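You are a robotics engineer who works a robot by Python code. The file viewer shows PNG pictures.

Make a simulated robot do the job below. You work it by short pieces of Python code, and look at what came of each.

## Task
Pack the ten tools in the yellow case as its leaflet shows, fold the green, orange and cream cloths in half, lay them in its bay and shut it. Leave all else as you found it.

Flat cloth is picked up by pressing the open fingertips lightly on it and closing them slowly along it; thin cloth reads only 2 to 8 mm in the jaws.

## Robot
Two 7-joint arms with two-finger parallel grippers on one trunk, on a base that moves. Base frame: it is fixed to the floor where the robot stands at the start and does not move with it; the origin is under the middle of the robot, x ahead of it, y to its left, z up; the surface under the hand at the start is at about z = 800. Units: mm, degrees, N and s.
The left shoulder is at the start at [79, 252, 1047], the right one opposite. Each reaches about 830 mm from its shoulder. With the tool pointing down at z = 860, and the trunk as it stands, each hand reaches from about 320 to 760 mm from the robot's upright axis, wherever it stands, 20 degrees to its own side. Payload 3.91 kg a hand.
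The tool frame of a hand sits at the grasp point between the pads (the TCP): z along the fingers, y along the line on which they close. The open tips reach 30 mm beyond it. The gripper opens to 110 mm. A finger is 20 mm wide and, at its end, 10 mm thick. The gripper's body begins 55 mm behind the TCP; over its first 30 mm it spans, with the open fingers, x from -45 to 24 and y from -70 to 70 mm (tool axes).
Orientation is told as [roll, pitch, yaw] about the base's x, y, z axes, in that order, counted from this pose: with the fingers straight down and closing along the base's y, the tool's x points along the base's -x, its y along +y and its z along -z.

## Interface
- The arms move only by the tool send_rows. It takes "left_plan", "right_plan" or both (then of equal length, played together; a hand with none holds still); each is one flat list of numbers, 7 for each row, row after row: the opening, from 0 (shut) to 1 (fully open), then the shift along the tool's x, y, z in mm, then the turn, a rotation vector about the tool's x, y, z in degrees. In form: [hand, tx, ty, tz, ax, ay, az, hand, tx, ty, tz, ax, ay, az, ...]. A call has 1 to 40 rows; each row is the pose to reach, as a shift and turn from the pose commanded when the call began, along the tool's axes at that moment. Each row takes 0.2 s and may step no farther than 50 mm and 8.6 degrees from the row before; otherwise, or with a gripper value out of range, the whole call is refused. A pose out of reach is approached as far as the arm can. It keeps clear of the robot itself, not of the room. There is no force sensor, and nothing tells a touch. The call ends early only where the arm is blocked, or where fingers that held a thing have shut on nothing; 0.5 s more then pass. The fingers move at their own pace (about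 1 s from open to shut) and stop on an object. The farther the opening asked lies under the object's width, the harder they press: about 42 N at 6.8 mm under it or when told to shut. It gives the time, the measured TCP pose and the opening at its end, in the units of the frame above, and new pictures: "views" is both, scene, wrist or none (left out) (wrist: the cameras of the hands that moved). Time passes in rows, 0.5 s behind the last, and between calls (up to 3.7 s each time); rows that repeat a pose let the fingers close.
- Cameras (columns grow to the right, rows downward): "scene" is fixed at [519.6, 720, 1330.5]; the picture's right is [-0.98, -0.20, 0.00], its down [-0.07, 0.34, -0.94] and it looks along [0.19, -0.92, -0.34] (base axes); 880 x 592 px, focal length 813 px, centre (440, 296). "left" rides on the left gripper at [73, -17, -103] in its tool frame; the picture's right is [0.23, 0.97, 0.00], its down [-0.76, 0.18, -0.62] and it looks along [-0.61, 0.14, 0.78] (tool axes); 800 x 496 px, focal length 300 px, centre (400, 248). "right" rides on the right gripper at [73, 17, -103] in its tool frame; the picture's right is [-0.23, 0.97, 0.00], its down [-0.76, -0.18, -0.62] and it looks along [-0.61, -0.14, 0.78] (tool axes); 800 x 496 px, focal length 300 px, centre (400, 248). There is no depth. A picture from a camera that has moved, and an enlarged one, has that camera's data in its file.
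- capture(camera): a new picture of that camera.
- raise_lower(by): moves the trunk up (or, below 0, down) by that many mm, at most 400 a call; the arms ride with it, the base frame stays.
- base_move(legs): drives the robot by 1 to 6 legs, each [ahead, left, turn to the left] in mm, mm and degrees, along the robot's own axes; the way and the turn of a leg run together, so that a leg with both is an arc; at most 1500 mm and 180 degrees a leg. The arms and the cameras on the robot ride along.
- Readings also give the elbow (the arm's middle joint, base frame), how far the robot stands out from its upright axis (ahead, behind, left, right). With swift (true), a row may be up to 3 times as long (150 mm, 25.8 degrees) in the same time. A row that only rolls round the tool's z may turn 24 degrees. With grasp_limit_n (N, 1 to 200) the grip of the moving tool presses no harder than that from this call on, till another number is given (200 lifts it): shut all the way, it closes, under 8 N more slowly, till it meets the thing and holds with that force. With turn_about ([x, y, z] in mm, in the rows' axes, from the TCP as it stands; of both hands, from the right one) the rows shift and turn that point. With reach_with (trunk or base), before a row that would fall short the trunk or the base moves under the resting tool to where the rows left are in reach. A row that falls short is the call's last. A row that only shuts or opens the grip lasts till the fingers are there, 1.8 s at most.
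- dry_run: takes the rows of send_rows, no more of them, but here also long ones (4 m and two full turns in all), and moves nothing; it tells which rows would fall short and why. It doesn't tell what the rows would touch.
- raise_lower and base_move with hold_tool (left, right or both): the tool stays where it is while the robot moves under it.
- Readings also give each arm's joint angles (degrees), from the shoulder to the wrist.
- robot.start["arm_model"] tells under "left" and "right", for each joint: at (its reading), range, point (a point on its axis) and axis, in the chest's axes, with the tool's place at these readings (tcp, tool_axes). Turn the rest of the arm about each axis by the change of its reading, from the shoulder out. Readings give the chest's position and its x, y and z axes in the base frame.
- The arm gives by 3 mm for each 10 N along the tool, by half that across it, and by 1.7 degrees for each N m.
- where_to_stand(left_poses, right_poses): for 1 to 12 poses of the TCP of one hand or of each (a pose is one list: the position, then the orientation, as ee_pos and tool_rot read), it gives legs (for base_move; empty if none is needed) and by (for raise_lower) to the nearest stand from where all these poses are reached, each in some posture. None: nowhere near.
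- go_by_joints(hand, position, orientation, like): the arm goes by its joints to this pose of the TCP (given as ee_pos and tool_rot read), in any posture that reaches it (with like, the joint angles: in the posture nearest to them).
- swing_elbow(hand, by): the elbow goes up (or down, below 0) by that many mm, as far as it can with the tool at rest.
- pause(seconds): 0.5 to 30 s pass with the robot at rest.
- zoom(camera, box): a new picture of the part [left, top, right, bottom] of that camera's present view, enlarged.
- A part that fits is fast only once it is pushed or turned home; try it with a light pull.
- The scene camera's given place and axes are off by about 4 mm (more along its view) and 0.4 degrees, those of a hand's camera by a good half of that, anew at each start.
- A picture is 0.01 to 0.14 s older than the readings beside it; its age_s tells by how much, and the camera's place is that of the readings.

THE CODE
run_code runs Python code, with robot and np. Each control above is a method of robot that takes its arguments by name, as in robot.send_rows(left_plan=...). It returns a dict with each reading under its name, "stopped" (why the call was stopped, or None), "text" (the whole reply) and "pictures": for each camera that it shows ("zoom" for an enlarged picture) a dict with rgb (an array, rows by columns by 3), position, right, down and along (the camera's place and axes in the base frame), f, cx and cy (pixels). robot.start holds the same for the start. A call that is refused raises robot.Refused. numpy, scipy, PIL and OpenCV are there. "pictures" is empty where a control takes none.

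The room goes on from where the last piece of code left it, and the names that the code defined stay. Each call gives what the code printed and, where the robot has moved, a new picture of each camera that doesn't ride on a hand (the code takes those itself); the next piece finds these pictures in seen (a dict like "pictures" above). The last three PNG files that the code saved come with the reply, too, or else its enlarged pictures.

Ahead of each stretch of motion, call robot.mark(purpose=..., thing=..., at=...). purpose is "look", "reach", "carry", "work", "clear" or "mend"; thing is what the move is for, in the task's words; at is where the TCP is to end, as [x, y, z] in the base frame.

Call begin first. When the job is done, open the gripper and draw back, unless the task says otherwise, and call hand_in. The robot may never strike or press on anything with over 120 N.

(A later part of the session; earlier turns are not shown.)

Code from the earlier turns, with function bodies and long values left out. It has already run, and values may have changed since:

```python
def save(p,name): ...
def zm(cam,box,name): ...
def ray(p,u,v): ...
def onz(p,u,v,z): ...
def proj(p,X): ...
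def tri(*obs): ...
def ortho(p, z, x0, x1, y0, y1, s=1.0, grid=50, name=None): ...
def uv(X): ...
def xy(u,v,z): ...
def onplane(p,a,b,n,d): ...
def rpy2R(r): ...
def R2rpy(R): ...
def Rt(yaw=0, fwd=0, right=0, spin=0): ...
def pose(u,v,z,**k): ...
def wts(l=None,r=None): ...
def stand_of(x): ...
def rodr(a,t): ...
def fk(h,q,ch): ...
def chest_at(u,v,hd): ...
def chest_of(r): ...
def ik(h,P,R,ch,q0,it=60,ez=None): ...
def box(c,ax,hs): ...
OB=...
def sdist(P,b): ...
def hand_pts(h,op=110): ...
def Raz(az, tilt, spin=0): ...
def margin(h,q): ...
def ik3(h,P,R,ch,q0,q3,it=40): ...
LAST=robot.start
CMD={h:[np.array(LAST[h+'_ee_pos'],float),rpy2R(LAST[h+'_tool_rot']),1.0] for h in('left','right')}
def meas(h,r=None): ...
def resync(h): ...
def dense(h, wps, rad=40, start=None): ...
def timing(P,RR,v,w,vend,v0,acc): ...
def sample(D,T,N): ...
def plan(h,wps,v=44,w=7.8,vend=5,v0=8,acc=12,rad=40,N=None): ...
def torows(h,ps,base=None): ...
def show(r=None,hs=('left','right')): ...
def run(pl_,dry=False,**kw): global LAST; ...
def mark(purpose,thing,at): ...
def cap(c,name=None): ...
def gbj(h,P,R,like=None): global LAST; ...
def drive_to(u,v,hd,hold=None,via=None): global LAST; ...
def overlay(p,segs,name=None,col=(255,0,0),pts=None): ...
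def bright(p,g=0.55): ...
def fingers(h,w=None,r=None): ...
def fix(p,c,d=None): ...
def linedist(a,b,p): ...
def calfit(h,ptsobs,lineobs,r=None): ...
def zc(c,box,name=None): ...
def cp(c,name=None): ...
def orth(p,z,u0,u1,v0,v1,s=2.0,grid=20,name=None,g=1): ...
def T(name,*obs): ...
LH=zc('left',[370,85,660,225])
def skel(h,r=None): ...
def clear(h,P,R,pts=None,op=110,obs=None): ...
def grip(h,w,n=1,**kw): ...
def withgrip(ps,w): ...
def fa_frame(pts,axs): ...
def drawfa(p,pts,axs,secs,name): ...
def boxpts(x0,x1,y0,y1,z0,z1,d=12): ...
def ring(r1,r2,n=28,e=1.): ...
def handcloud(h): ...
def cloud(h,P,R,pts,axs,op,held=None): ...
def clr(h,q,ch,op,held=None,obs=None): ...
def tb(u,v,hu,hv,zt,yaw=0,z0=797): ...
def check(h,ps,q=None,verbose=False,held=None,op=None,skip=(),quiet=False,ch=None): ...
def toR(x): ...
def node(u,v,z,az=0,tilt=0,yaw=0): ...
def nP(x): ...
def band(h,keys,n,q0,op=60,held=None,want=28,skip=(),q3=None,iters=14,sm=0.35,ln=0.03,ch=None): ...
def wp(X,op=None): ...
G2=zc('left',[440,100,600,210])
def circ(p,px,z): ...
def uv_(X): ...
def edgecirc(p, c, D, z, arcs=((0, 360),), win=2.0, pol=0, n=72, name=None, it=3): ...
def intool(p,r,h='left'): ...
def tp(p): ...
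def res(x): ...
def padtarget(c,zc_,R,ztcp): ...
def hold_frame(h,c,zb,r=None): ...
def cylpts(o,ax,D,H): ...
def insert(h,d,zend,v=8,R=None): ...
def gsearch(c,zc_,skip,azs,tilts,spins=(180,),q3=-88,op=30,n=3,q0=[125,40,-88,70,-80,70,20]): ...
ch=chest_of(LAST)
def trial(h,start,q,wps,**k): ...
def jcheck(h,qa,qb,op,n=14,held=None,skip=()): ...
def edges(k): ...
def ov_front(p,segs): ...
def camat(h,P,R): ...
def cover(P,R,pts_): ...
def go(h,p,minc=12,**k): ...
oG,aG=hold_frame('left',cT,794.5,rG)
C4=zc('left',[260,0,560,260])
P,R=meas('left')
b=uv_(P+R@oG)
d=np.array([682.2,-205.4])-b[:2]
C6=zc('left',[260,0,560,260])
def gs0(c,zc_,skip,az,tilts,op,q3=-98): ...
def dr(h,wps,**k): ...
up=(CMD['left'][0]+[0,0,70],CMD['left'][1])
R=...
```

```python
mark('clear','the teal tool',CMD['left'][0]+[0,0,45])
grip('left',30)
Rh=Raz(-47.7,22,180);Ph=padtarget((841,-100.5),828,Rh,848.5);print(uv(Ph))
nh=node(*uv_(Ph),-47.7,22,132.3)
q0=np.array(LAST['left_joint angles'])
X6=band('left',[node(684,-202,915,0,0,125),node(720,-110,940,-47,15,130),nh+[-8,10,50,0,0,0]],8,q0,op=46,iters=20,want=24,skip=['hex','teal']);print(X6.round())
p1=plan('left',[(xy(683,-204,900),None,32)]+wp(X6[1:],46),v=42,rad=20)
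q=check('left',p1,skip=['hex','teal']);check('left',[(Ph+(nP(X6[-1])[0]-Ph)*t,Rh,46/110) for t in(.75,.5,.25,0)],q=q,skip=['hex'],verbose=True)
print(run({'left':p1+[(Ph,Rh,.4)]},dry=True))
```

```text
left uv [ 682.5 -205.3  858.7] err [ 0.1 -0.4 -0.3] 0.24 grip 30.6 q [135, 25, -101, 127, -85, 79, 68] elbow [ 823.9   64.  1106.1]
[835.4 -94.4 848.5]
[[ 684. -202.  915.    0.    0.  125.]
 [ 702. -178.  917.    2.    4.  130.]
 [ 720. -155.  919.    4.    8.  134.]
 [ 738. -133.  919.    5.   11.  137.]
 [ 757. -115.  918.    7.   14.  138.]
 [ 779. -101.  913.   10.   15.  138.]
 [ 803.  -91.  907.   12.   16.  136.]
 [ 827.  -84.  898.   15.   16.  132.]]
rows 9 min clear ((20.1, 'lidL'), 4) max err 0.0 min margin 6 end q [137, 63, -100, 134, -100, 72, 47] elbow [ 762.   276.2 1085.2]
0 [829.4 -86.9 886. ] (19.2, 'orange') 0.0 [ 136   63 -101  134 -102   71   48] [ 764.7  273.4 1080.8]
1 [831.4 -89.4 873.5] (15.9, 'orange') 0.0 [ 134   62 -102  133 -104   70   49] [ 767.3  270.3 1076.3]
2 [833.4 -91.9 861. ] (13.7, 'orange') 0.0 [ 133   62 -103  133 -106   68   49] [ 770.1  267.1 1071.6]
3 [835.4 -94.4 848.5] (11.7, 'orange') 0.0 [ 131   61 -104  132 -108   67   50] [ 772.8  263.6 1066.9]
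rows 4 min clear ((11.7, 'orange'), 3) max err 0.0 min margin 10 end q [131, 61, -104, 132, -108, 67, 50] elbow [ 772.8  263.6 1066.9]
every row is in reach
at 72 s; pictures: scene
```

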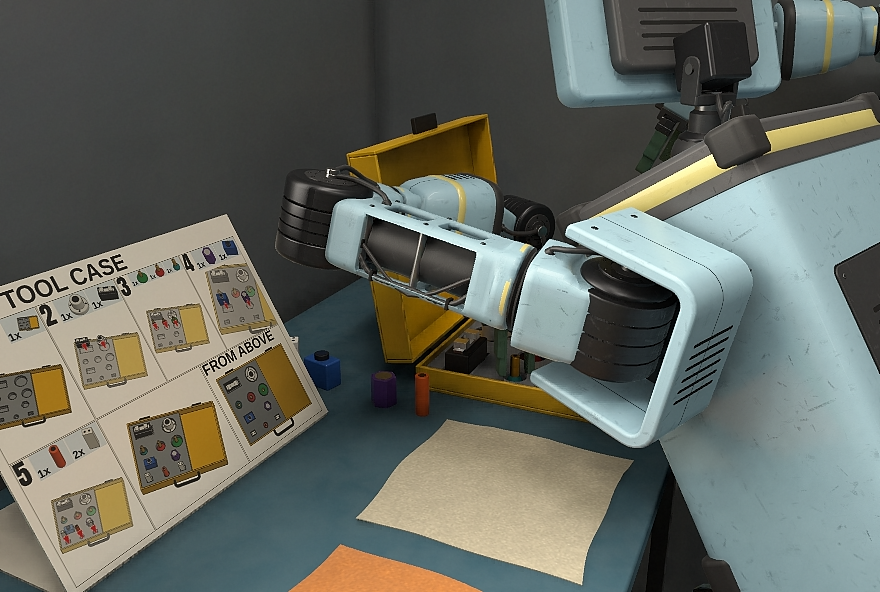

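```python
mark('reach','the purple hexagon',Ph)
p1=plan('left',[(xy(683,-204,903),None,32)]+wp(X6[1:],46)+[(Ph+(nP(X6[-1])[0]-Ph)*.72,Rh,46)],v=42,rad=20)
go('left',p1,skip=['hex','teal'])
G3=zc('left',[280,20,540,240]);save(bright(G3,.7),'z1.png')
orth(G3,837,815,870,-130,-70,10,grid=5,name='a.png',g=.6)
```

```text
rows 9 clear ((18.9, 'orange'), 8) err 0.0 margin 6
left uv [830.  -87.5 884. ] err [ 0.2 -0.3 -0.5] 0.2 grip 46.4 q [135, 63, -100, 133, -102, 71, 48] elbow [ 766.   272.7 1078.1]
at 75 s; pictures: scene, z1.png, a.png
```

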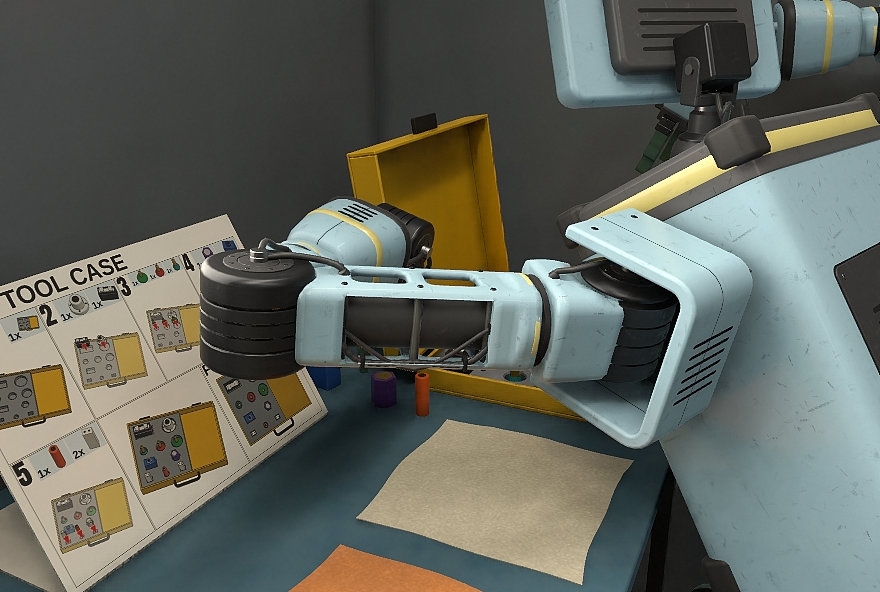

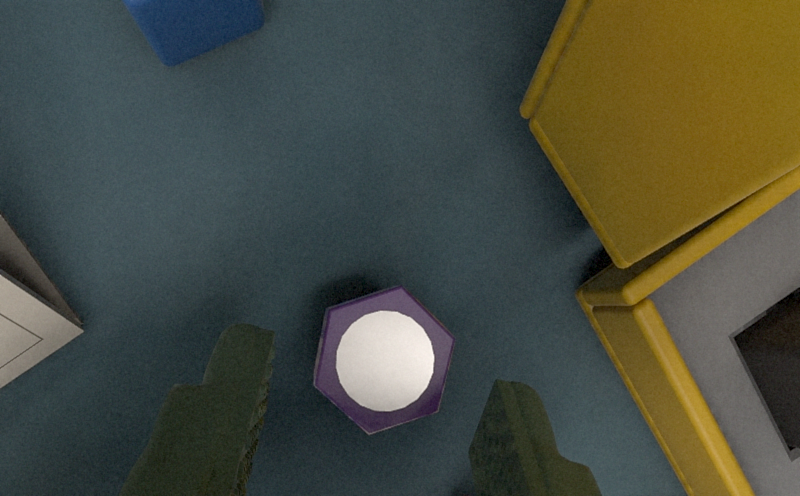

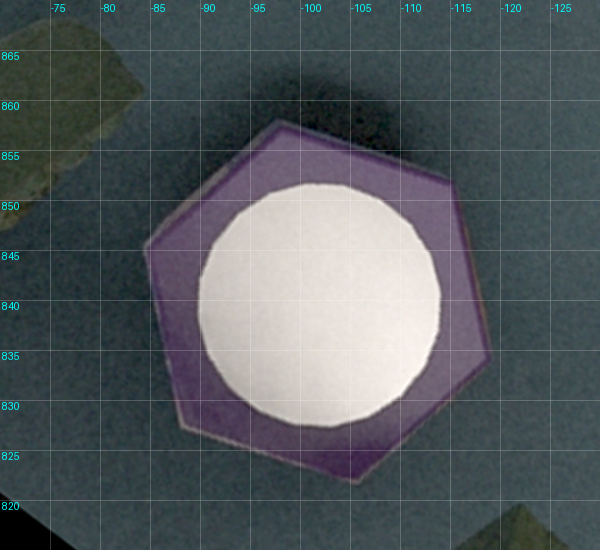

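```python
Rh=Raz(-48,22,180);Ph=padtarget((839.5,-101.9),829,Rh,848.5)
p1=plan('left',[(Ph+[0,0,14]-Rh[:,2]*3,Rh,46),(Ph,Rh,46)],v=14,vend=3,v0=5,rad=8)
check('left',p1,skip=['hex'])
run({'left':withgrip(p1+[p1[-1]],0)},grasp_limit_n=15)
G4=zc('left',[300,80,520,280]);save(bright(G4,.7),'z1.png');rG=LAST
for z in (835,838,841):
    print(z,edgecirc(G3,(839.5,-101.9),24.2,z,win=1.5),edgecirc(G4,(839.5,-101.9),24.2,z,win=2))
```

```text
rows 4 min clear ((11.8, 'orange'), 3) max err 0.0 min margin 11 end q [131, 61, -103, 132, -108, 68, 50] elbow [ 773.8  262.6 1064.7]
left uv [834.7 -96.5 848.8] err [ 0.3 -0.5  0.3] 0.22 grip 31.7 q [132, 61, -104, 132, -108, 67, 49] elbow [ 774.2  262.2 1068. ]
835 (array([ 839.3 , -101.93]), np.float64(24.42), 0.04) (array([ 838.82, -101.95]), np.float64(24.46), 0.05)
838 (array([ 839.68, -101.85]), np.float64(24.0), 0.05) (array([ 839.41, -102.02]), np.float64(23.93), 0.04)
841 (array([ 840.04, -101.76]), np.float64(23.57), 0.04) (array([ 840.  , -102.12]), np.float64(23.37), 0.04)
at 77 s; pictures: scene, z1.png
```

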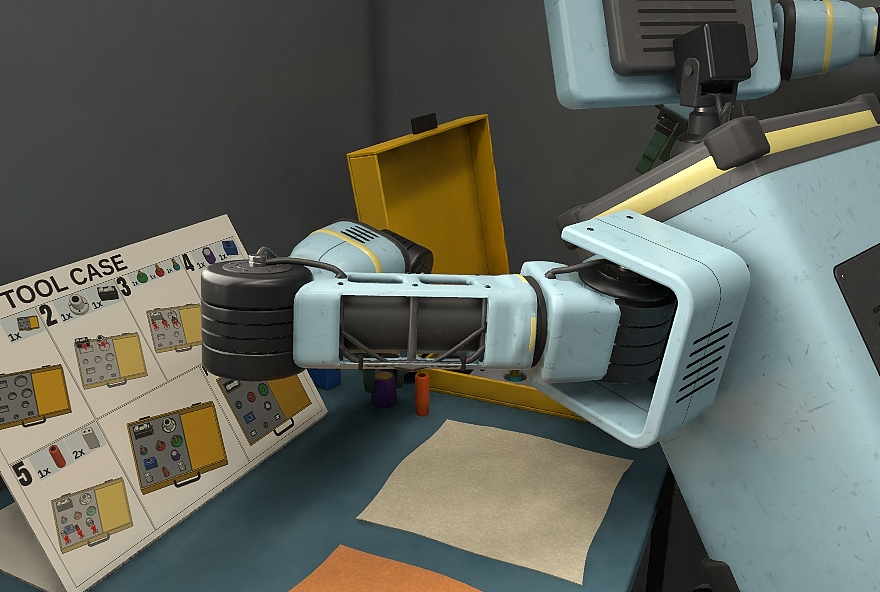

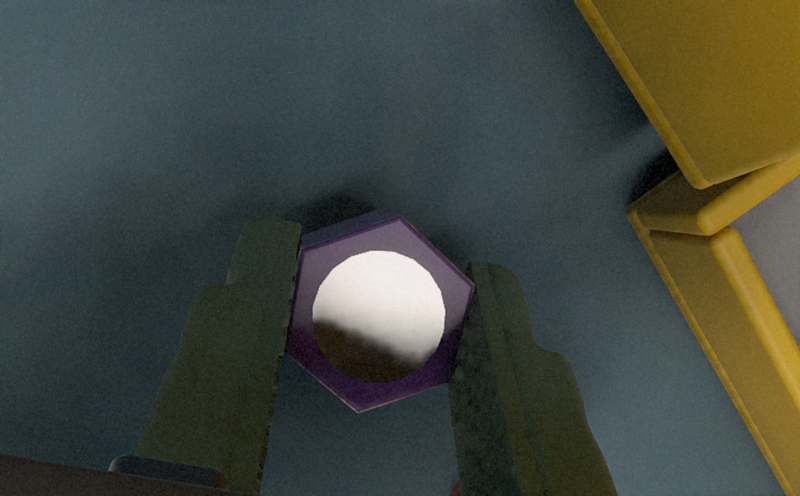

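```python
oH,aH=hold_frame('left',(839.4,-102),796,rG);heldH=cylpts(oH,aH,36,20);OB.pop('hex')
Rph=Raz(-90.4,22,180);Pph=xy(611.7,-345.7,804)-Rph@oH;nph=node(*uv_(Pph),-90.4,22,89.6);nh=node(*uv_(Ph),-48,22,132)
q0=np.array(LAST['left_joint angles'])
X6=band('left',[nh+[-3,8,40,0,0,0],node(800,-80,935,-50,20,128),node(700,-160,945,-70,18,110),node(630,-290,930,-90,20,92),nph+[0,4,50,0,0,0]],12,q0,op=32,held=heldH,iters=25,want=26);print(X6.round())
p1=plan('left',wp(X6)+[(Pph+[0,0,34],Rph)],v=44,rad=20)
print(run({'left':p1+[(Pph,Rph,0)]},dry=True))
mark('carry','the purple hexagon',Pph)
go('left',p1,held=heldH,op=32)
C4=zc('left',[260,0,560,260]);save(bright(C4,.6),'z2.png');r4=LAST
orth(C4,822,575,650,-385,-310,10,grid=5,name='a.png',g=.55)
```

```text
[[ 831.  -88.  888.   15.   16.  132.]
 [ 818.  -93.  917.   15.   20.  133.]
 [ 800. -102.  938.   14.   21.  132.]
 [ 780. -117.  953.   11.   22.  129.]
 [ 759. -136.  960.    9.   22.  126.]
 [ 738. -159.  962.    7.   21.  121.]
 [ 715. -184.  958.    5.   21.  116.]
 [ 694. -211.  952.    3.   21.  111.]
 [ 673. -240.  942.    2.   21.  106.]
 [ 652. -271.  931.    1.   21.  100.]
 [ 632. -302.  919.    0.   21.   95.]
 [ 612. -334.  907.   -0.   22.   90.]]
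every row is in reach
rows 13 clear ((16.3, 'orange'), 0) err 0.0 margin 7
left uv [ 612.2 -338.4  890.9] err [ 0.3 -0.2  0.1] 0.29 grip 31.7 q [136, 8, -96, 122, -98, 65, 49] elbow [ 803.1  -30.3 1118.3]
at 81 s; pictures: scene, z2.png, a.png
```

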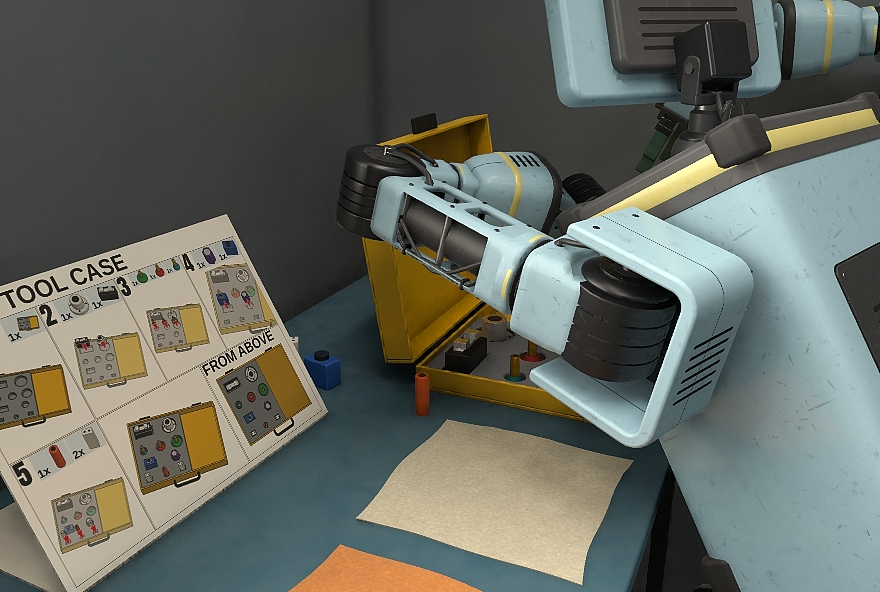

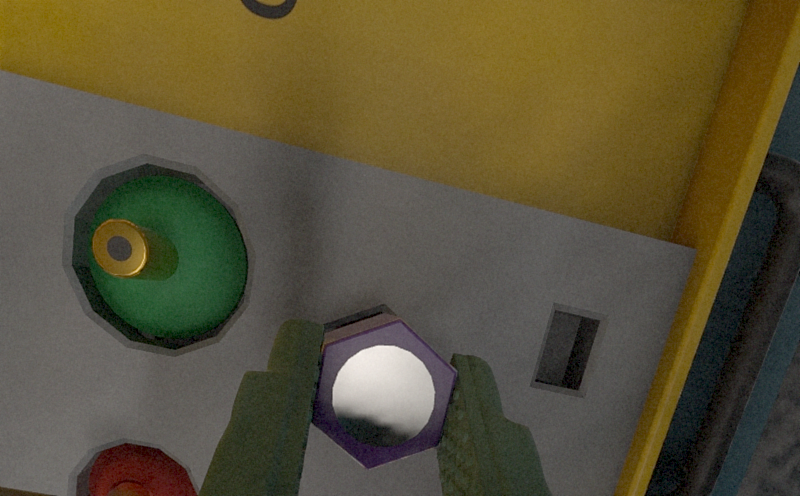

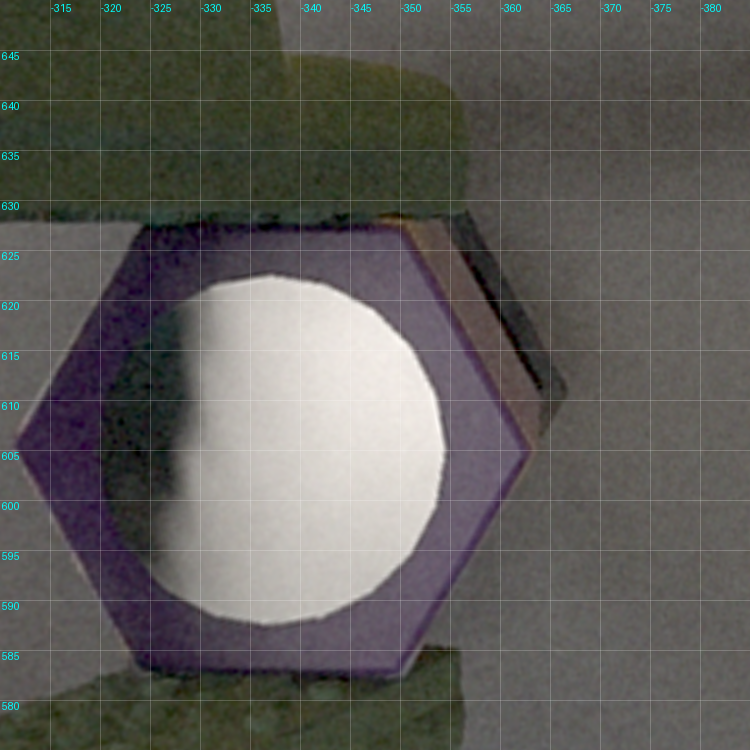

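```python
P,R=meas('left');b=uv_(P+R@oH);cn,D,_=edgecirc(C4,b[:2],24,b[2]+42,win=1.5);d=np.array([611.1,-344.7])-cn;print(b,cn,D,d)
print('wR',[uv(onz(C4,*q,822)) for q in[(554,303),(607,315),(584,397),(530,386)]])
run({'left':insert('left',d,P[2]-(b[2]-802.8),v=9)})
C6=zc('left',[260,0,560,260]);save(bright(C6,.6),'z1.png')
```

```text
[ 612.15931871 -345.83397206  838.12545421] [ 612.03 -345.78] 24.02 [-0.93  1.08]
wR [array([ 556.1, -378.2,  822. ]), array([ 537.2, -378.1,  822. ]), array([ 536.5, -350.2,  822. ]), array([ 556.5, -350.3,  822. ])]
left uv [ 611.3 -337.3  857.5] err [ 0.3 -0.1  1.9] 0.21 grip 31.7 q [132, 8, -100, 122, -104, 63, 51] elbow [ 806.1  -34.8 1096.2]
at 82 s; pictures: scene, z1.png
```

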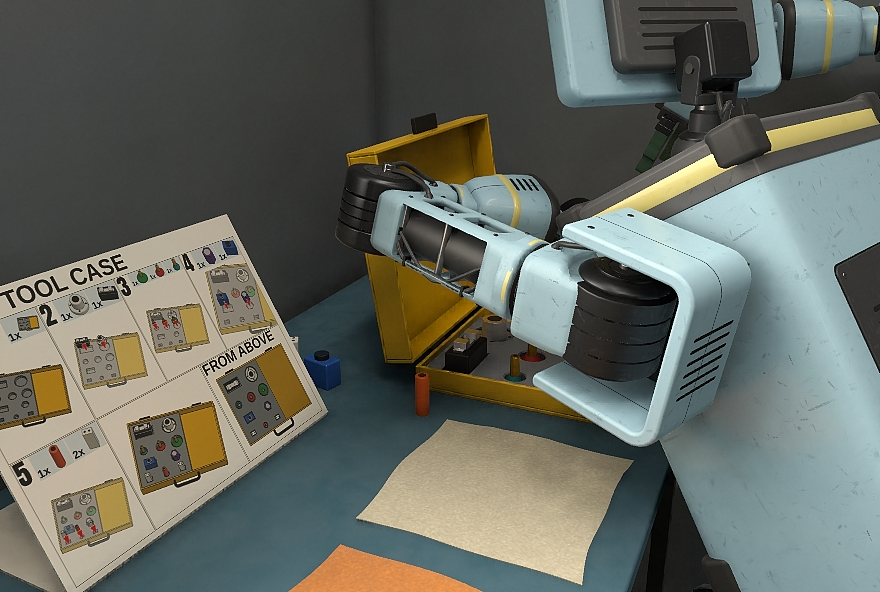

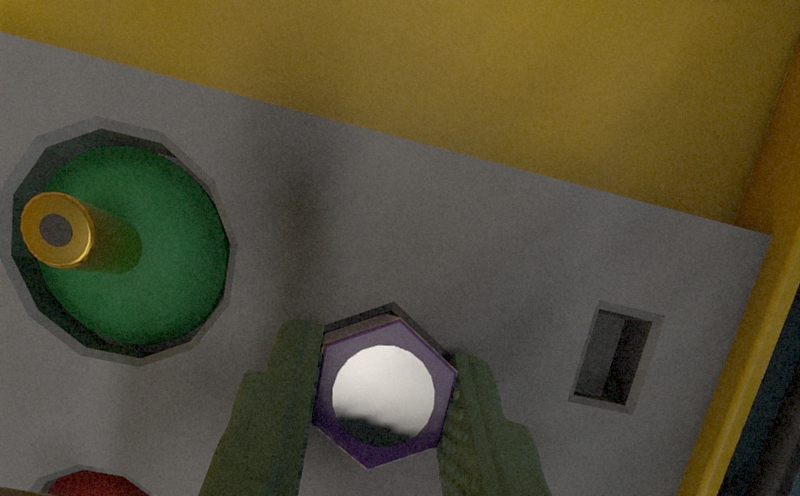

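```python
OB['hex']=tb(611,-345,17,18,847)
for q3 in (-95,-110):
    print(q3);gsearch((951,-117.5),826,['blue','white1'],(-102.5,),(4,6,8,10,12),n=1,q3=q3,op=55)
    for t in (0,3,6,9,12):
        R=Raz(167.5,t,0);q,e,pts=ik3('left',xy(951,-117.5,826)-R[:,2]*20,R,ch,[130,40,q3,90,-80,80,50],q3);print('short',t,clr('left',q,ch,42,obs={k:b for k,b in OB.items() if k!='blue'}))
```

```text
-95
[((15.5, 'lidback'), -102.5, 4, 180, [125, 44, -95, 90, -86, 83, -34])]
[((19.7, 'leaflet'), -102.5, 6, 180, [125, 45, -95, 91, -85, 81, -35])]
[((15.5, 'leaflet'), -102.5, 8, 180, [125, 46, -95, 91, -84, 80, -35])]
[((10.8, 'leaflet'), -102.5, 10, 180, [125, 47, -95, 91, -83, 78, -36])]
[((6.2, 'leaflet'), -102.5, 12, 180, [125, 48, -95, 91, -82, 76, -37])]
short 0 (5.3, 'lidback')
short 3 (6.9, 'leaflet')
short 6 (6.2, 'leaflet')
short 9 (4.5, 'leaflet')
short 12 (-0.1, 'leaflet')
-110
[((15.6, 'lidback'), -102.5, 4, 180, [135, 42, -110, 90, -79, 75, -35])]
[((19.7, 'leaflet'), -102.5, 6, 180, [135, 43, -110, 91, -78, 73, -36])]
[((15.5, 'leaflet'), -102.5, 8, 180, [135, 44, -110, 91, -77, 72, -37])]
[((10.8, 'leaflet'), -102.5, 10, 180, [135, 45, -110, 91, -76, 70, -38])]
[((6.2, 'leaflet'), -102.5, 12, 180, [135, 46, -110, 91, -74, 69, -39])]
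short 0 (5.1, 'lidback')
short 3 (6.9, 'leaflet')
short 6 (6.2, 'leaflet')
short 9 (6.2, 'leaflet')
short 12 (5.6, 'leaflet')
at 82 s; pictures: none, as the robot has not moved
```

```python
Rb=Raz(-102.5,6,180);Pb=padtarget((951,-117.5),827,Rb,848.5);nb=node(*uv_(Pb),-102.5,6,77.5)
q0=np.array(LAST['left_joint angles']);nc=node(*uv_(CMD['left'][0]),-90.4,22,89.6)
keys=[nc+[2,10,55,0,0,0],node(700,-190,950,-90,18,90),node(790,-70,1000,-80,14,85),node(900,-55,1010,-90,12,80),node(950,-95,950,-100,8,78),nb+[2,2,42,0,0,0]]
X7=band('left',keys,19,q0,op=55,iters=35,want=27,skip=['blue']);print(X7.round())
sv=CMD['left'][2];CMD['left'][2]=46/110
p1=plan('left',wp(X7,55),v=44,rad=15)
q,out=check('left',p1,quiet=True,skip=['blue','hex']);print([(o[0],o[3]) for o in out],q.round());check('left',[(Pb,Rb,.5)],q=q,skip=['blue','white1'])
print(run({'left':p1},dry=True));CMD['left'][2]=sv
```

```text
[[ 613. -327.  911.   -0.   22.   90.]
 [ 631. -295.  924.    0.   22.   89.]
 [ 649. -263.  937.    0.   22.   89.]
 [ 668. -232.  949.    1.   22.   89.]
 [ 686. -203.  961.    0.   22.   89.]
 [ 705. -175.  972.   -0.   22.   91.]
 [ 723. -149.  982.   -1.   23.   93.]
 [ 742. -126.  989.   -2.   24.   96.]
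 [ 761. -107.  995.   -3.   25.  100.]
 [ 782.  -93.  999.   -5.   26.  105.]
 [ 803.  -83. 1000.   -7.   27.  109.]
 [ 825.  -79.  999.   -9.   26.  113.]
 [ 847.  -79.  994.  -10.   26.  115.]
 [ 866.  -84.  987.  -11.   24.  115.]
 [ 883.  -93.  976.  -11.   21.  111.]
 [ 898. -103.  962.   -9.   17.  104.]
 [ 913. -111.  943.   -7.   13.   95.]
 [ 931. -114.  919.   -4.   10.   87.]
 [ 953. -113.  890.   -1.    6.   78.]]
[((29.6, 'green'), 22), ((31.3, 'green'), 21), ((39.8, 'red'), 18), ((46.1, 'red'), 14), ((67.3, 'teal'), 10), ((71.3, 'black'), 8), ((75.2, 'lidL'), 8), ((54.5, 'lidL'), 9), ((42.7, 'lidL'), 13), ((28.4, 'lidL'), 19), ((31.5, 'lidL'), 27), ((23.8, 'lidback'), 33), ((23.8, 'lidback'), 31), ((22.6, 'lidback'), 30), ((22.4, 'lidback'), 29), ((23.6, 'lidback'), 30), ((19.9, 'lidback'), 30), ((18.1, 'lidback'), 30), ((15.6, 'white1'), 30)] [131.  45. -96.  90. -81.  85. -35.]
rows 1 min clear ((19.7, 'leaflet'), 0) max err 0.0 min margin 35 end q [127, 45, -97, 91, -84, 80, -35] elbow [ 814.2  177.3 1061.6]
every row is in reach
at 82 s; pictures: scene
```

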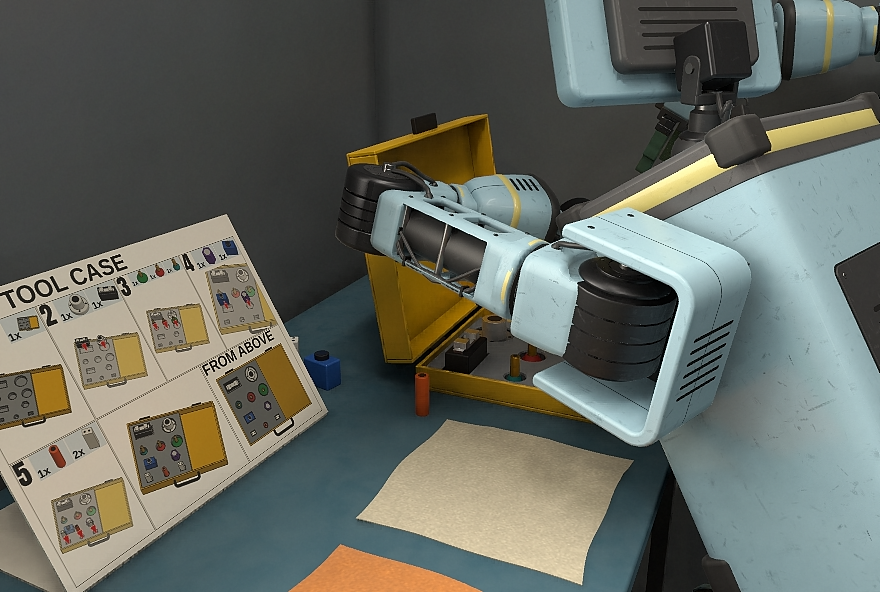

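```python
mark('clear','the purple hexagon',CMD['left'][0]+[0,0,45])
grip('left',45)
p1=plan('left',[(*nP(X7[0]),45)]+wp(X7[1:],55),v=44,rad=15)
mark('reach','the blue block',Pb)
go('left',p1,skip=['blue','hex'])
G3=zc('left',[260,20,540,240]);save(bright(G3,.7),'z1.png')
orth(G3,836,915,1030,-160,-80,8,grid=5,name='a.png',g=.6)
```

```text
left uv [ 611.4 -337.1  855.3] err [ 0.4 -0.  -0.3] 0.22 grip 44.6 q [133, 7, -100, 122, -104, 62, 51] elbow [ 806.3  -34.8 1096.9]
rows 19 clear ((15.6, 'white1'), 18) err 0.0 margin 8
left uv [ 953.5 -113.3  890.7] err [ 0.  -0.1  0.2] 0.25 grip 54.7 q [132, 45, -97, 90, -80, 84, -36] elbow [ 812.9  178.5 1080.2]
at 87 s; pictures: scene, z1.png, a.png
```

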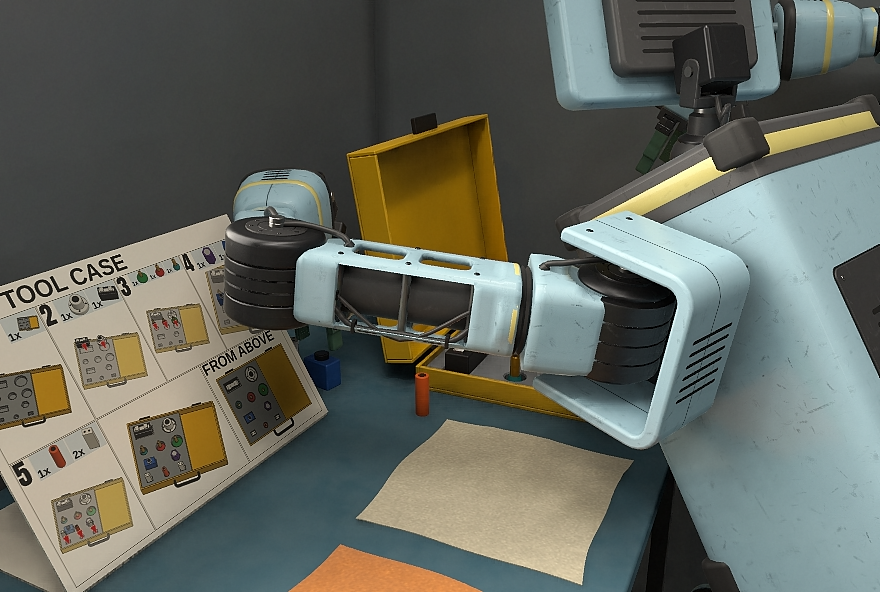

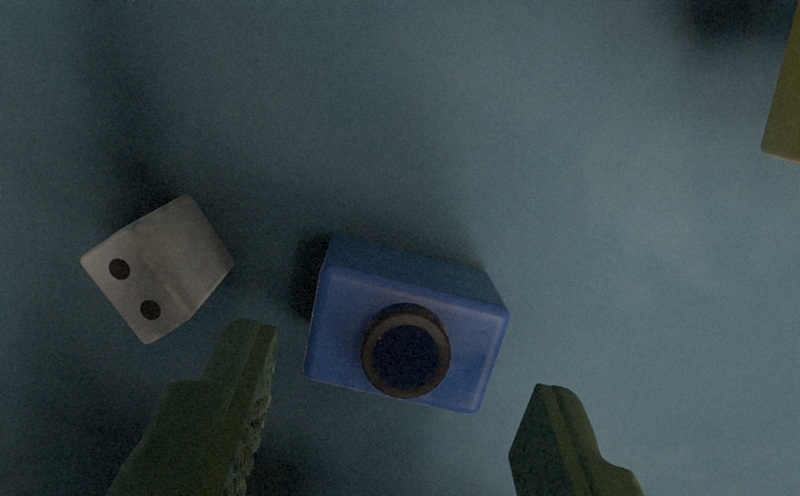

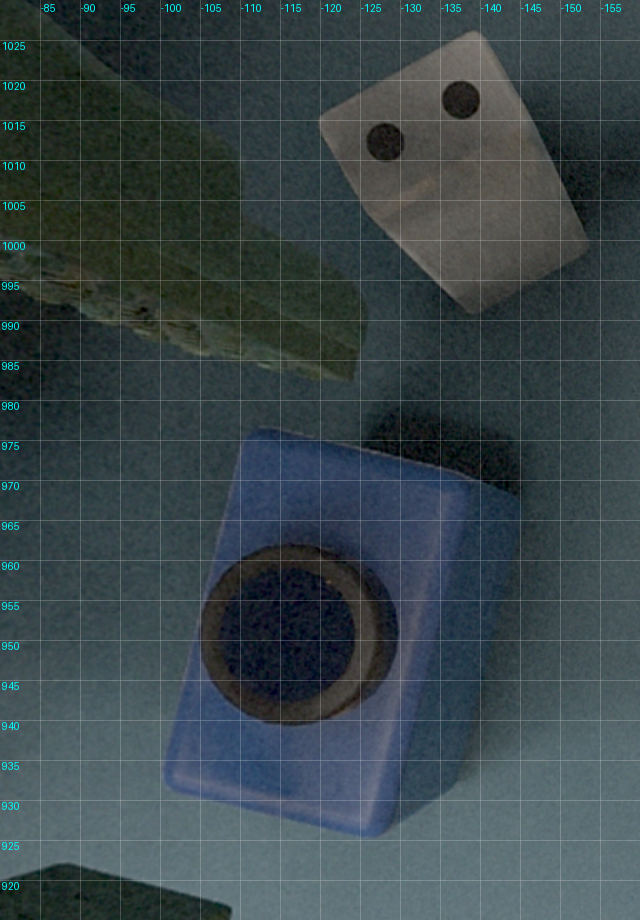

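```python
OB['white1']=tb(1009.5,-136.6,6.5,10.5,850,29)
Rb=Raz(-102.7,6,180);Pb=padtarget((950.8,-119.4),827,Rb,848.0)
p1=plan('left',[(Pb+[0,0,26],Rb,55),(Pb,Rb,55)],v=12,vend=3,v0=5,rad=6)
check('left',p1,skip=['blue'])
run({'left':withgrip(p1+[p1[-1]],0)},grasp_limit_n=20)
G4=zc('left',[280,80,540,290]);save(bright(G4,.7),'z1.png');rG=LAST
orth(G4,835.5,915,1030,-160,-80,8,grid=5,name='a.png',g=.6)
for z in (842,845,848):
    c,D,_=circ(G3,[(371,358),(405,325),(440,358),(405,390)],z);print(z,edgecirc(G3,c,D,z,win=1),edgecirc(G4,c,D,z,win=1.5))
```

```text
rows 5 min clear ((6.1, 'white1'), 3) max err 0.0 min margin 31 end q [128, 44, -98, 91, -83, 80, -35] elbow [ 814.7  175.7 1062.2]
left uv [ 951.7 -117.3  848.2] err [ 0.4 -0.2  0.2] 0.17 grip 47.5 q [128, 44, -98, 91, -83, 80, -35] elbow [ 815.4  175.8 1060.9]
842 (array([ 950.88, -118.03]), np.float64(16.38), 0.12) (array([ 951.09, -118.11]), np.float64(16.43), 0.06)
845 (array([ 950.98, -119.1 ]), np.float64(16.09), 0.12) (array([ 951.18, -119.69]), np.float64(16.01), 0.06)
848 (array([ 951.1 , -120.21]), np.float64(15.77), 0.09) (array([ 951.3 , -120.03]), np.float64(17.92), 0.24)
at 89 s; pictures: scene, z1.png, a.png
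```

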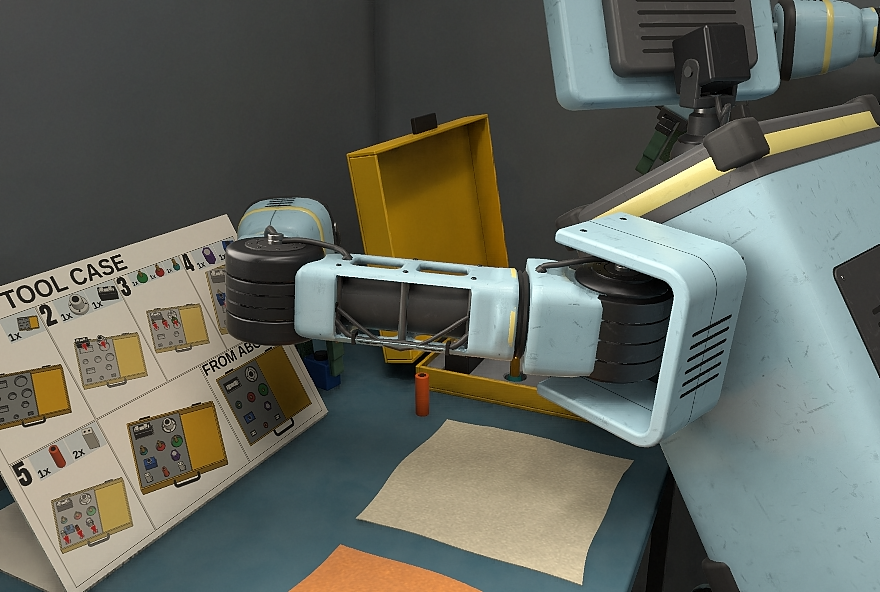

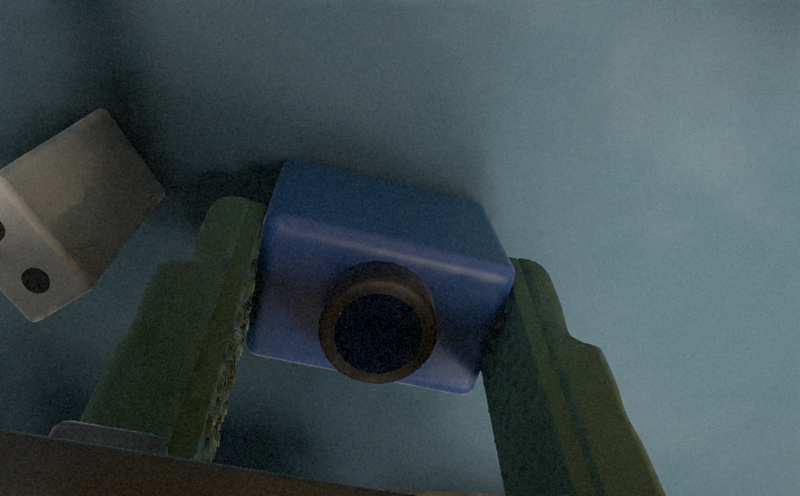

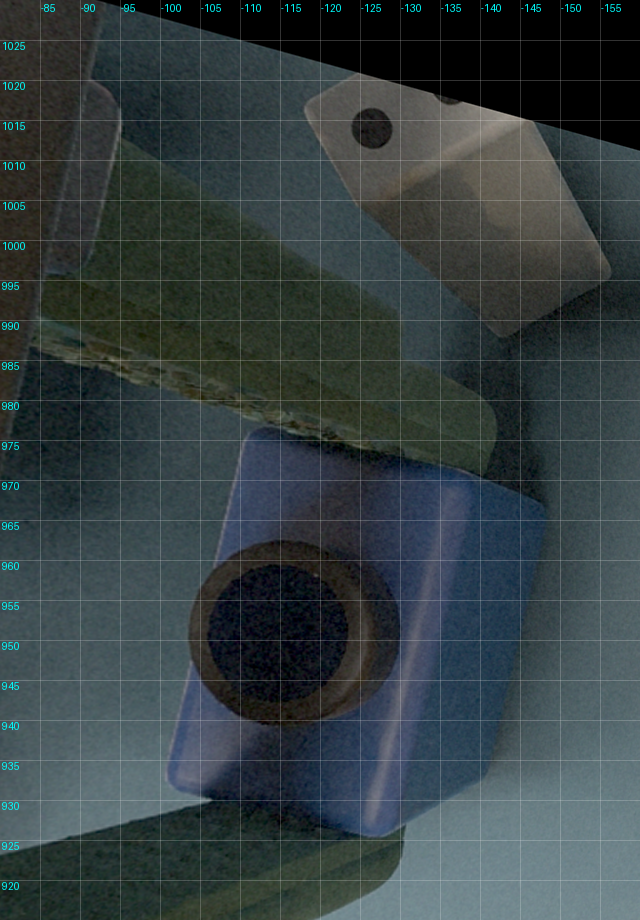

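```python
oB,aB=hold_frame('left',(951.1,-118.8),795,rG);heldB=cylpts(oB,aB,52,20);OB.pop('blue');print(oB)
Rpb=Raz(-0.4,6,180);Ppb=xy(612.7,-225,804)-Rpb@oB;npb=node(*uv_(Ppb),-0.4,6,179.6);nb=node(*uv_(Pb),-102.7,6,77.3)
q0=np.array(LAST['left_joint angles'])
keys=[nb+[0,3,45,0,0,0],X7[16],X7[14],X7[12],node(790,-85,990,-80,18,130),node(700,-150,955,-40,8,155),npb+[4,4,60,0,0,0]]
X8=band('left',keys,18,q0,op=48,held=heldB,iters=35,want=26);print(X8.round())
p1=plan('left',wp(X8)+[(Ppb+[0,0,34],Rpb)],v=44,rad=15)
print(run({'left':p1+[(Ppb,Rpb,0)]},dry=True))
q,out=check('left',p1,quiet=True,held=heldB,op=48);print([(o[0],o[3]) for o in out],q.round())
```

```text
[-4.06511797  0.19977166 53.06893033]
[[ 951. -114.  893.   -1.    6.   77.]
 [ 932. -114.  914.   -4.    8.   87.]
 [ 916. -110.  933.   -6.   10.   96.]
 [ 901. -102.  947.   -7.   12.  106.]
 [ 886.  -95.  959.   -8.   14.  115.]
 [ 870.  -91.  969.   -8.   15.  123.]
 [ 853.  -89.  977.   -8.   17.  130.]
 [ 835.  -89.  982.   -7.   17.  136.]
 [ 815.  -92.  984.   -6.   17.  142.]
 [ 795.  -97.  984.   -4.   17.  146.]
 [ 774. -106.  982.   -2.   16.  151.]
 [ 752. -117.  977.   -1.   15.  155.]
 [ 731. -130.  971.    1.   13.  159.]
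 [ 708. -146.  962.    2.   11.  163.]
 [ 686. -163.  953.    3.    8.  167.]
 [ 662. -182.  941.    4.    6.  171.]
 [ 639. -201.  930.    5.    3.  175.]
 [ 615. -221.  917.    6.    0.  180.]]
every row is in reach
[((11.8, 'white1'), 33), ((16.5, 'lidback'), 31), ((16.5, 'lidback'), 29), ((23.7, 'lidL'), 28), ((22.9, 'lidL'), 28), ((22.2, 'lidback'), 28), ((25.2, 'lidL'), 28), ((25.5, 'lidback'), 29), ((25.5, 'lidback'), 30), ((24.9, 'lidback'), 28), ((29.2, 'lidL'), 24), ((26.8, 'lidL'), 17), ((31.0, 'lidL'), 11), ((54.0, 'black'), 8), ((41.0, 'teal'), 8), ((24.3, 'teal'), 9), ((29.6, 'teal'), 12), ((36.6, 'teal'), 13), ((36.5, 'rimL'), 13)] [ 150.   10. -102.  131.  -78.   73.  139.]
at 89 s; pictures: scene
```

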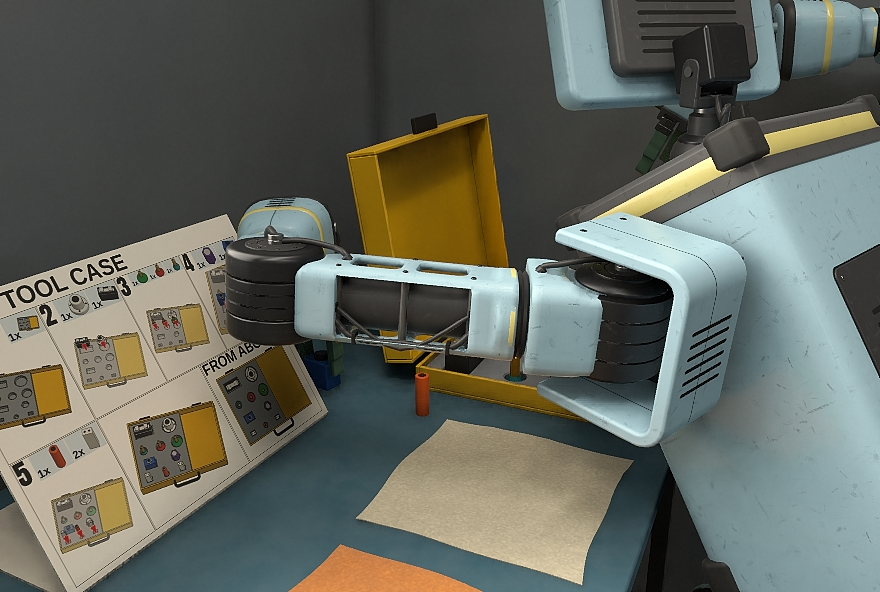

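```python
mark('carry','the blue block',Ppb)
go('left',p1,minc=10,held=heldB,op=48)
C4=zc('left',[260,0,560,260]);save(bright(C4,.6),'z2.png');r4=LAST
orth(C4,822,580,705,-270,-180,8,grid=5,name='a.png',g=.55)
```

```text
rows 19 clear ((11.8, 'white1'), 0) err 0.0 margin 8
left uv [ 611.3 -224.7  891. ] err [ 0.1  0.1 -0.2] 0.17 grip 47.2 q [149, 10, -102, 131, -79, 73, 139] elbow [ 786.5  -10.3 1186. ]
at 93 s; pictures: scene, z2.png, a.png
```

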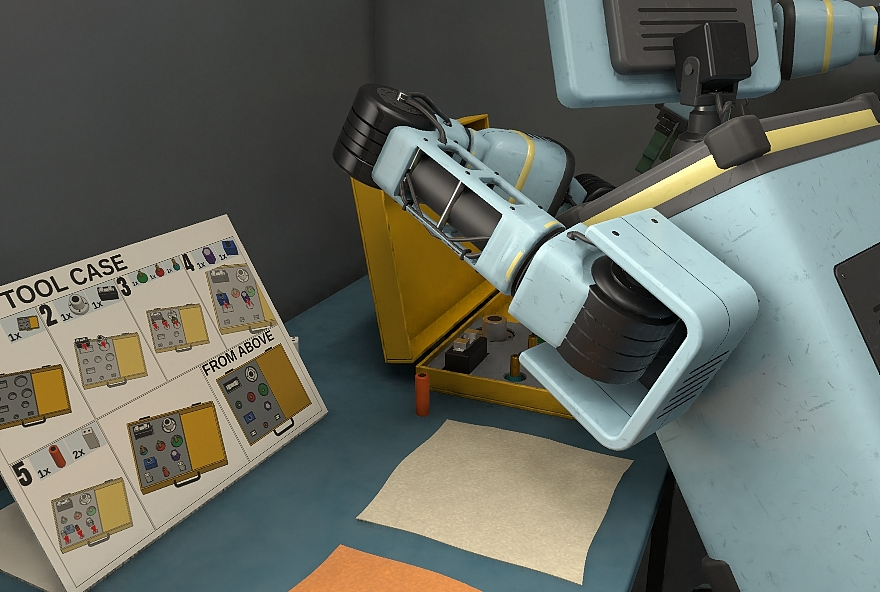

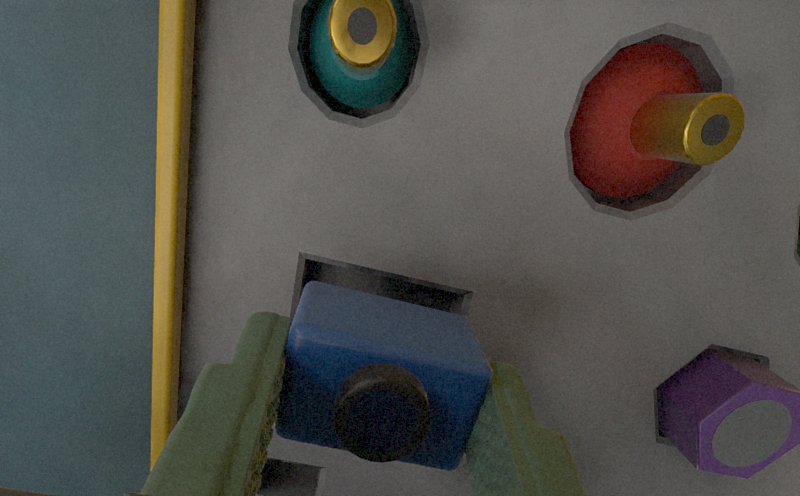

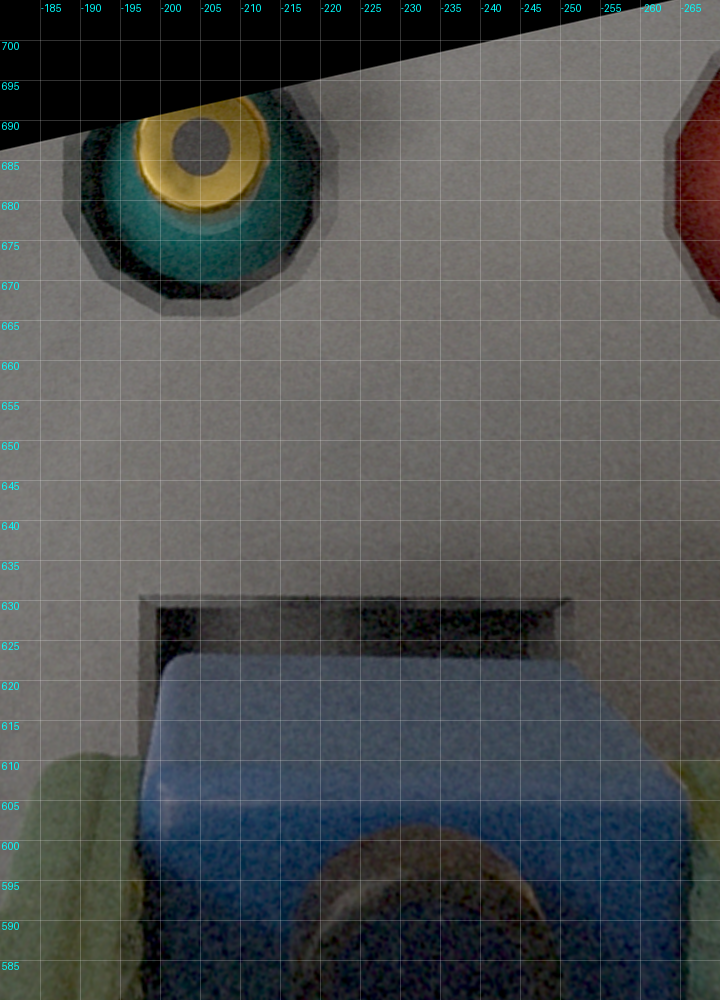

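```python
P,R=meas('left');b=uv_(P+R@oB);d=np.array([612.3,-224.4])-b[:2];print(b,d)
run({'left':insert('left',d,P[2]-(b[2]-803),v=9)})
C6=zc('left',[260,0,560,260]);save(bright(C6,.6),'z1.png')
OB['blue']=tb(612,-224.5,15,24,853)
gsearch((778,-94),838,['orange'],range(-120,61,30),(0,8,15),n=3,q3=-100,op=36)
```

```text
[ 612.86903849 -224.77811202  837.79930661] [-0.56903849  0.37811202]
left uv [ 611.2 -224.6  858.8] err [ 0.5 -0.3  2.6] 0.4 grip 47.2 q [146, 8, -106, 132, -85, 71, 141] elbow [ 790.2  -22.8 1167.1]
[((31.4, 'lidL'), 0, 0, 180, [132, 51, -100, 129, -88, 84, 100]), ((24.3, 'lidL'), -90, 0, 180, [132, 51, -100, 129, -88, 84, 10]), ((13.8, 'lidL'), 30, 0, 180, [132, 51, -100, 129, -88, 84, 130])]
[((34.9, 'rimL'), 0, 8, 180, [132, 50, -100, 134, -96, 86, 106]), ((25.9, 'lidL'), -90, 8, 180, [132, 57, -100, 132, -89, 77, 7]), ((18.4, 'lidL'), -30, 8, 180, [132, 53, -100, 135, -96, 82, 74])]
[((33.9, 'rimL'), 0, 15, 180, [131, 49, -100, 138, -104, 89, 112]), ((27.8, 'lidL'), -90, 15, 180, [131, 62, -100, 134, -91, 70, 4]), ((27.4, 'lidL'), -30, 15, 180, [131, 55, -100, 140, -105, 81, 79])]
at 94 s; pictures: scene, z1.png
```

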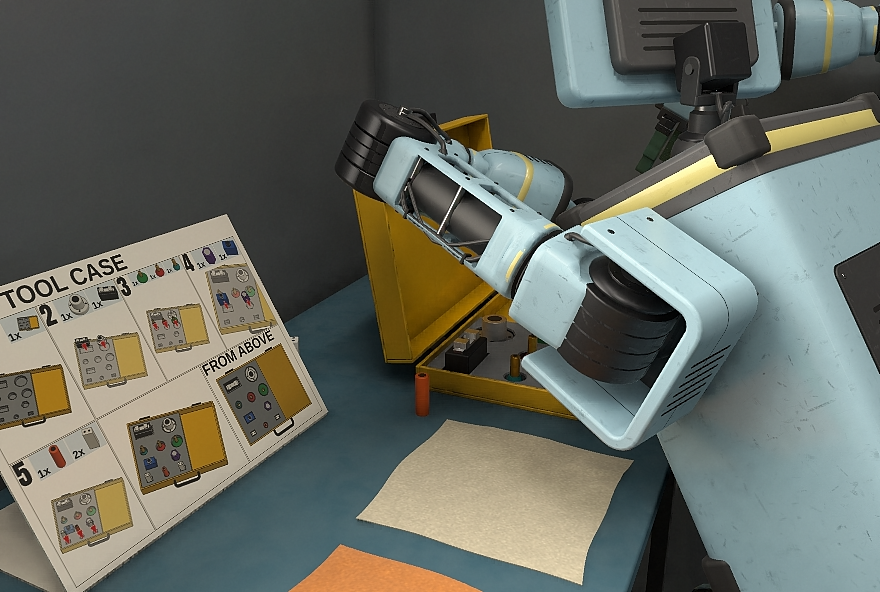

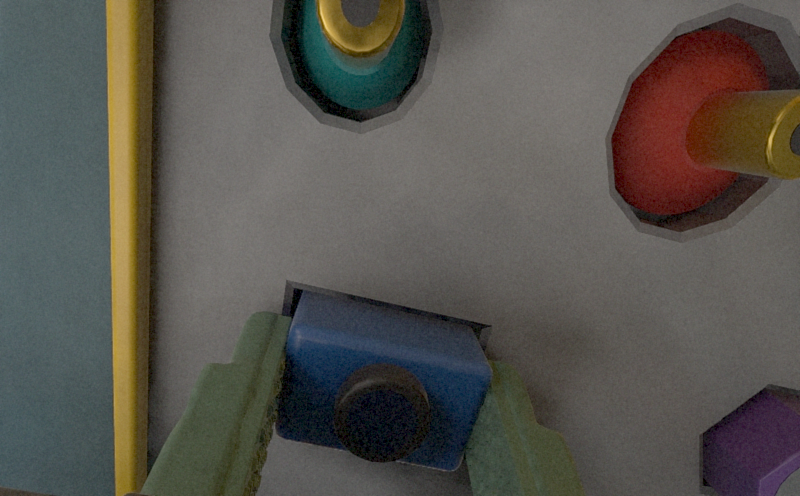

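```python
Ro=Rt(yaw=180)
print(dr('left',[(CMD['left'][0]+[0,0,70],CMD['left'][1]),(xy(600,-270,935),Ro),(xy(547.5,-284.5,905),Ro),(xy(547.5,-284.5,863),Ro)]))
mark('clear','the blue block',CMD['left'][0]+[0,0,45])
CMD['left'][0]=CMD['left'][0]+[0,0,0]
grip('left',60)
p1=plan('left',[(CMD['left'][0]+[0,0,62],None,60),(xy(715,-115,930),Rt(yaw=180,fwd=2),40),(xy(778,-94,922),Ro,36),(xy(778,-94,896),Ro,36)],v=44,rad=40)
mark('reach','the orange pin',xy(778,-94,856))
go('left',p1,skip=['blue','orange'])
G3=zc('left',[300,20,520,240]);save(bright(G3,.7),'z1.png')
```

```text
every row is in reach
left uv [ 611.2 -224.6  855.6] err [ 0.5 -0.3 -0.6] 0.36 grip 60.5 q [145, 8, -106, 132, -85, 71, 141] elbow [ 791.9  -21.4 1165.1]
rows 10 clear ((22.2, 'rimL'), 0) err 0.0 margin 9
left uv [778.7 -94.  896.4] err [ 0.7 -0.1  0.4] 0.35 grip 36.4 q [145, 50, -107, 128, -79, 82, 98] elbow [ 791.4  210.6 1127. ]
at 97 s; pictures: scene, z1.png
```

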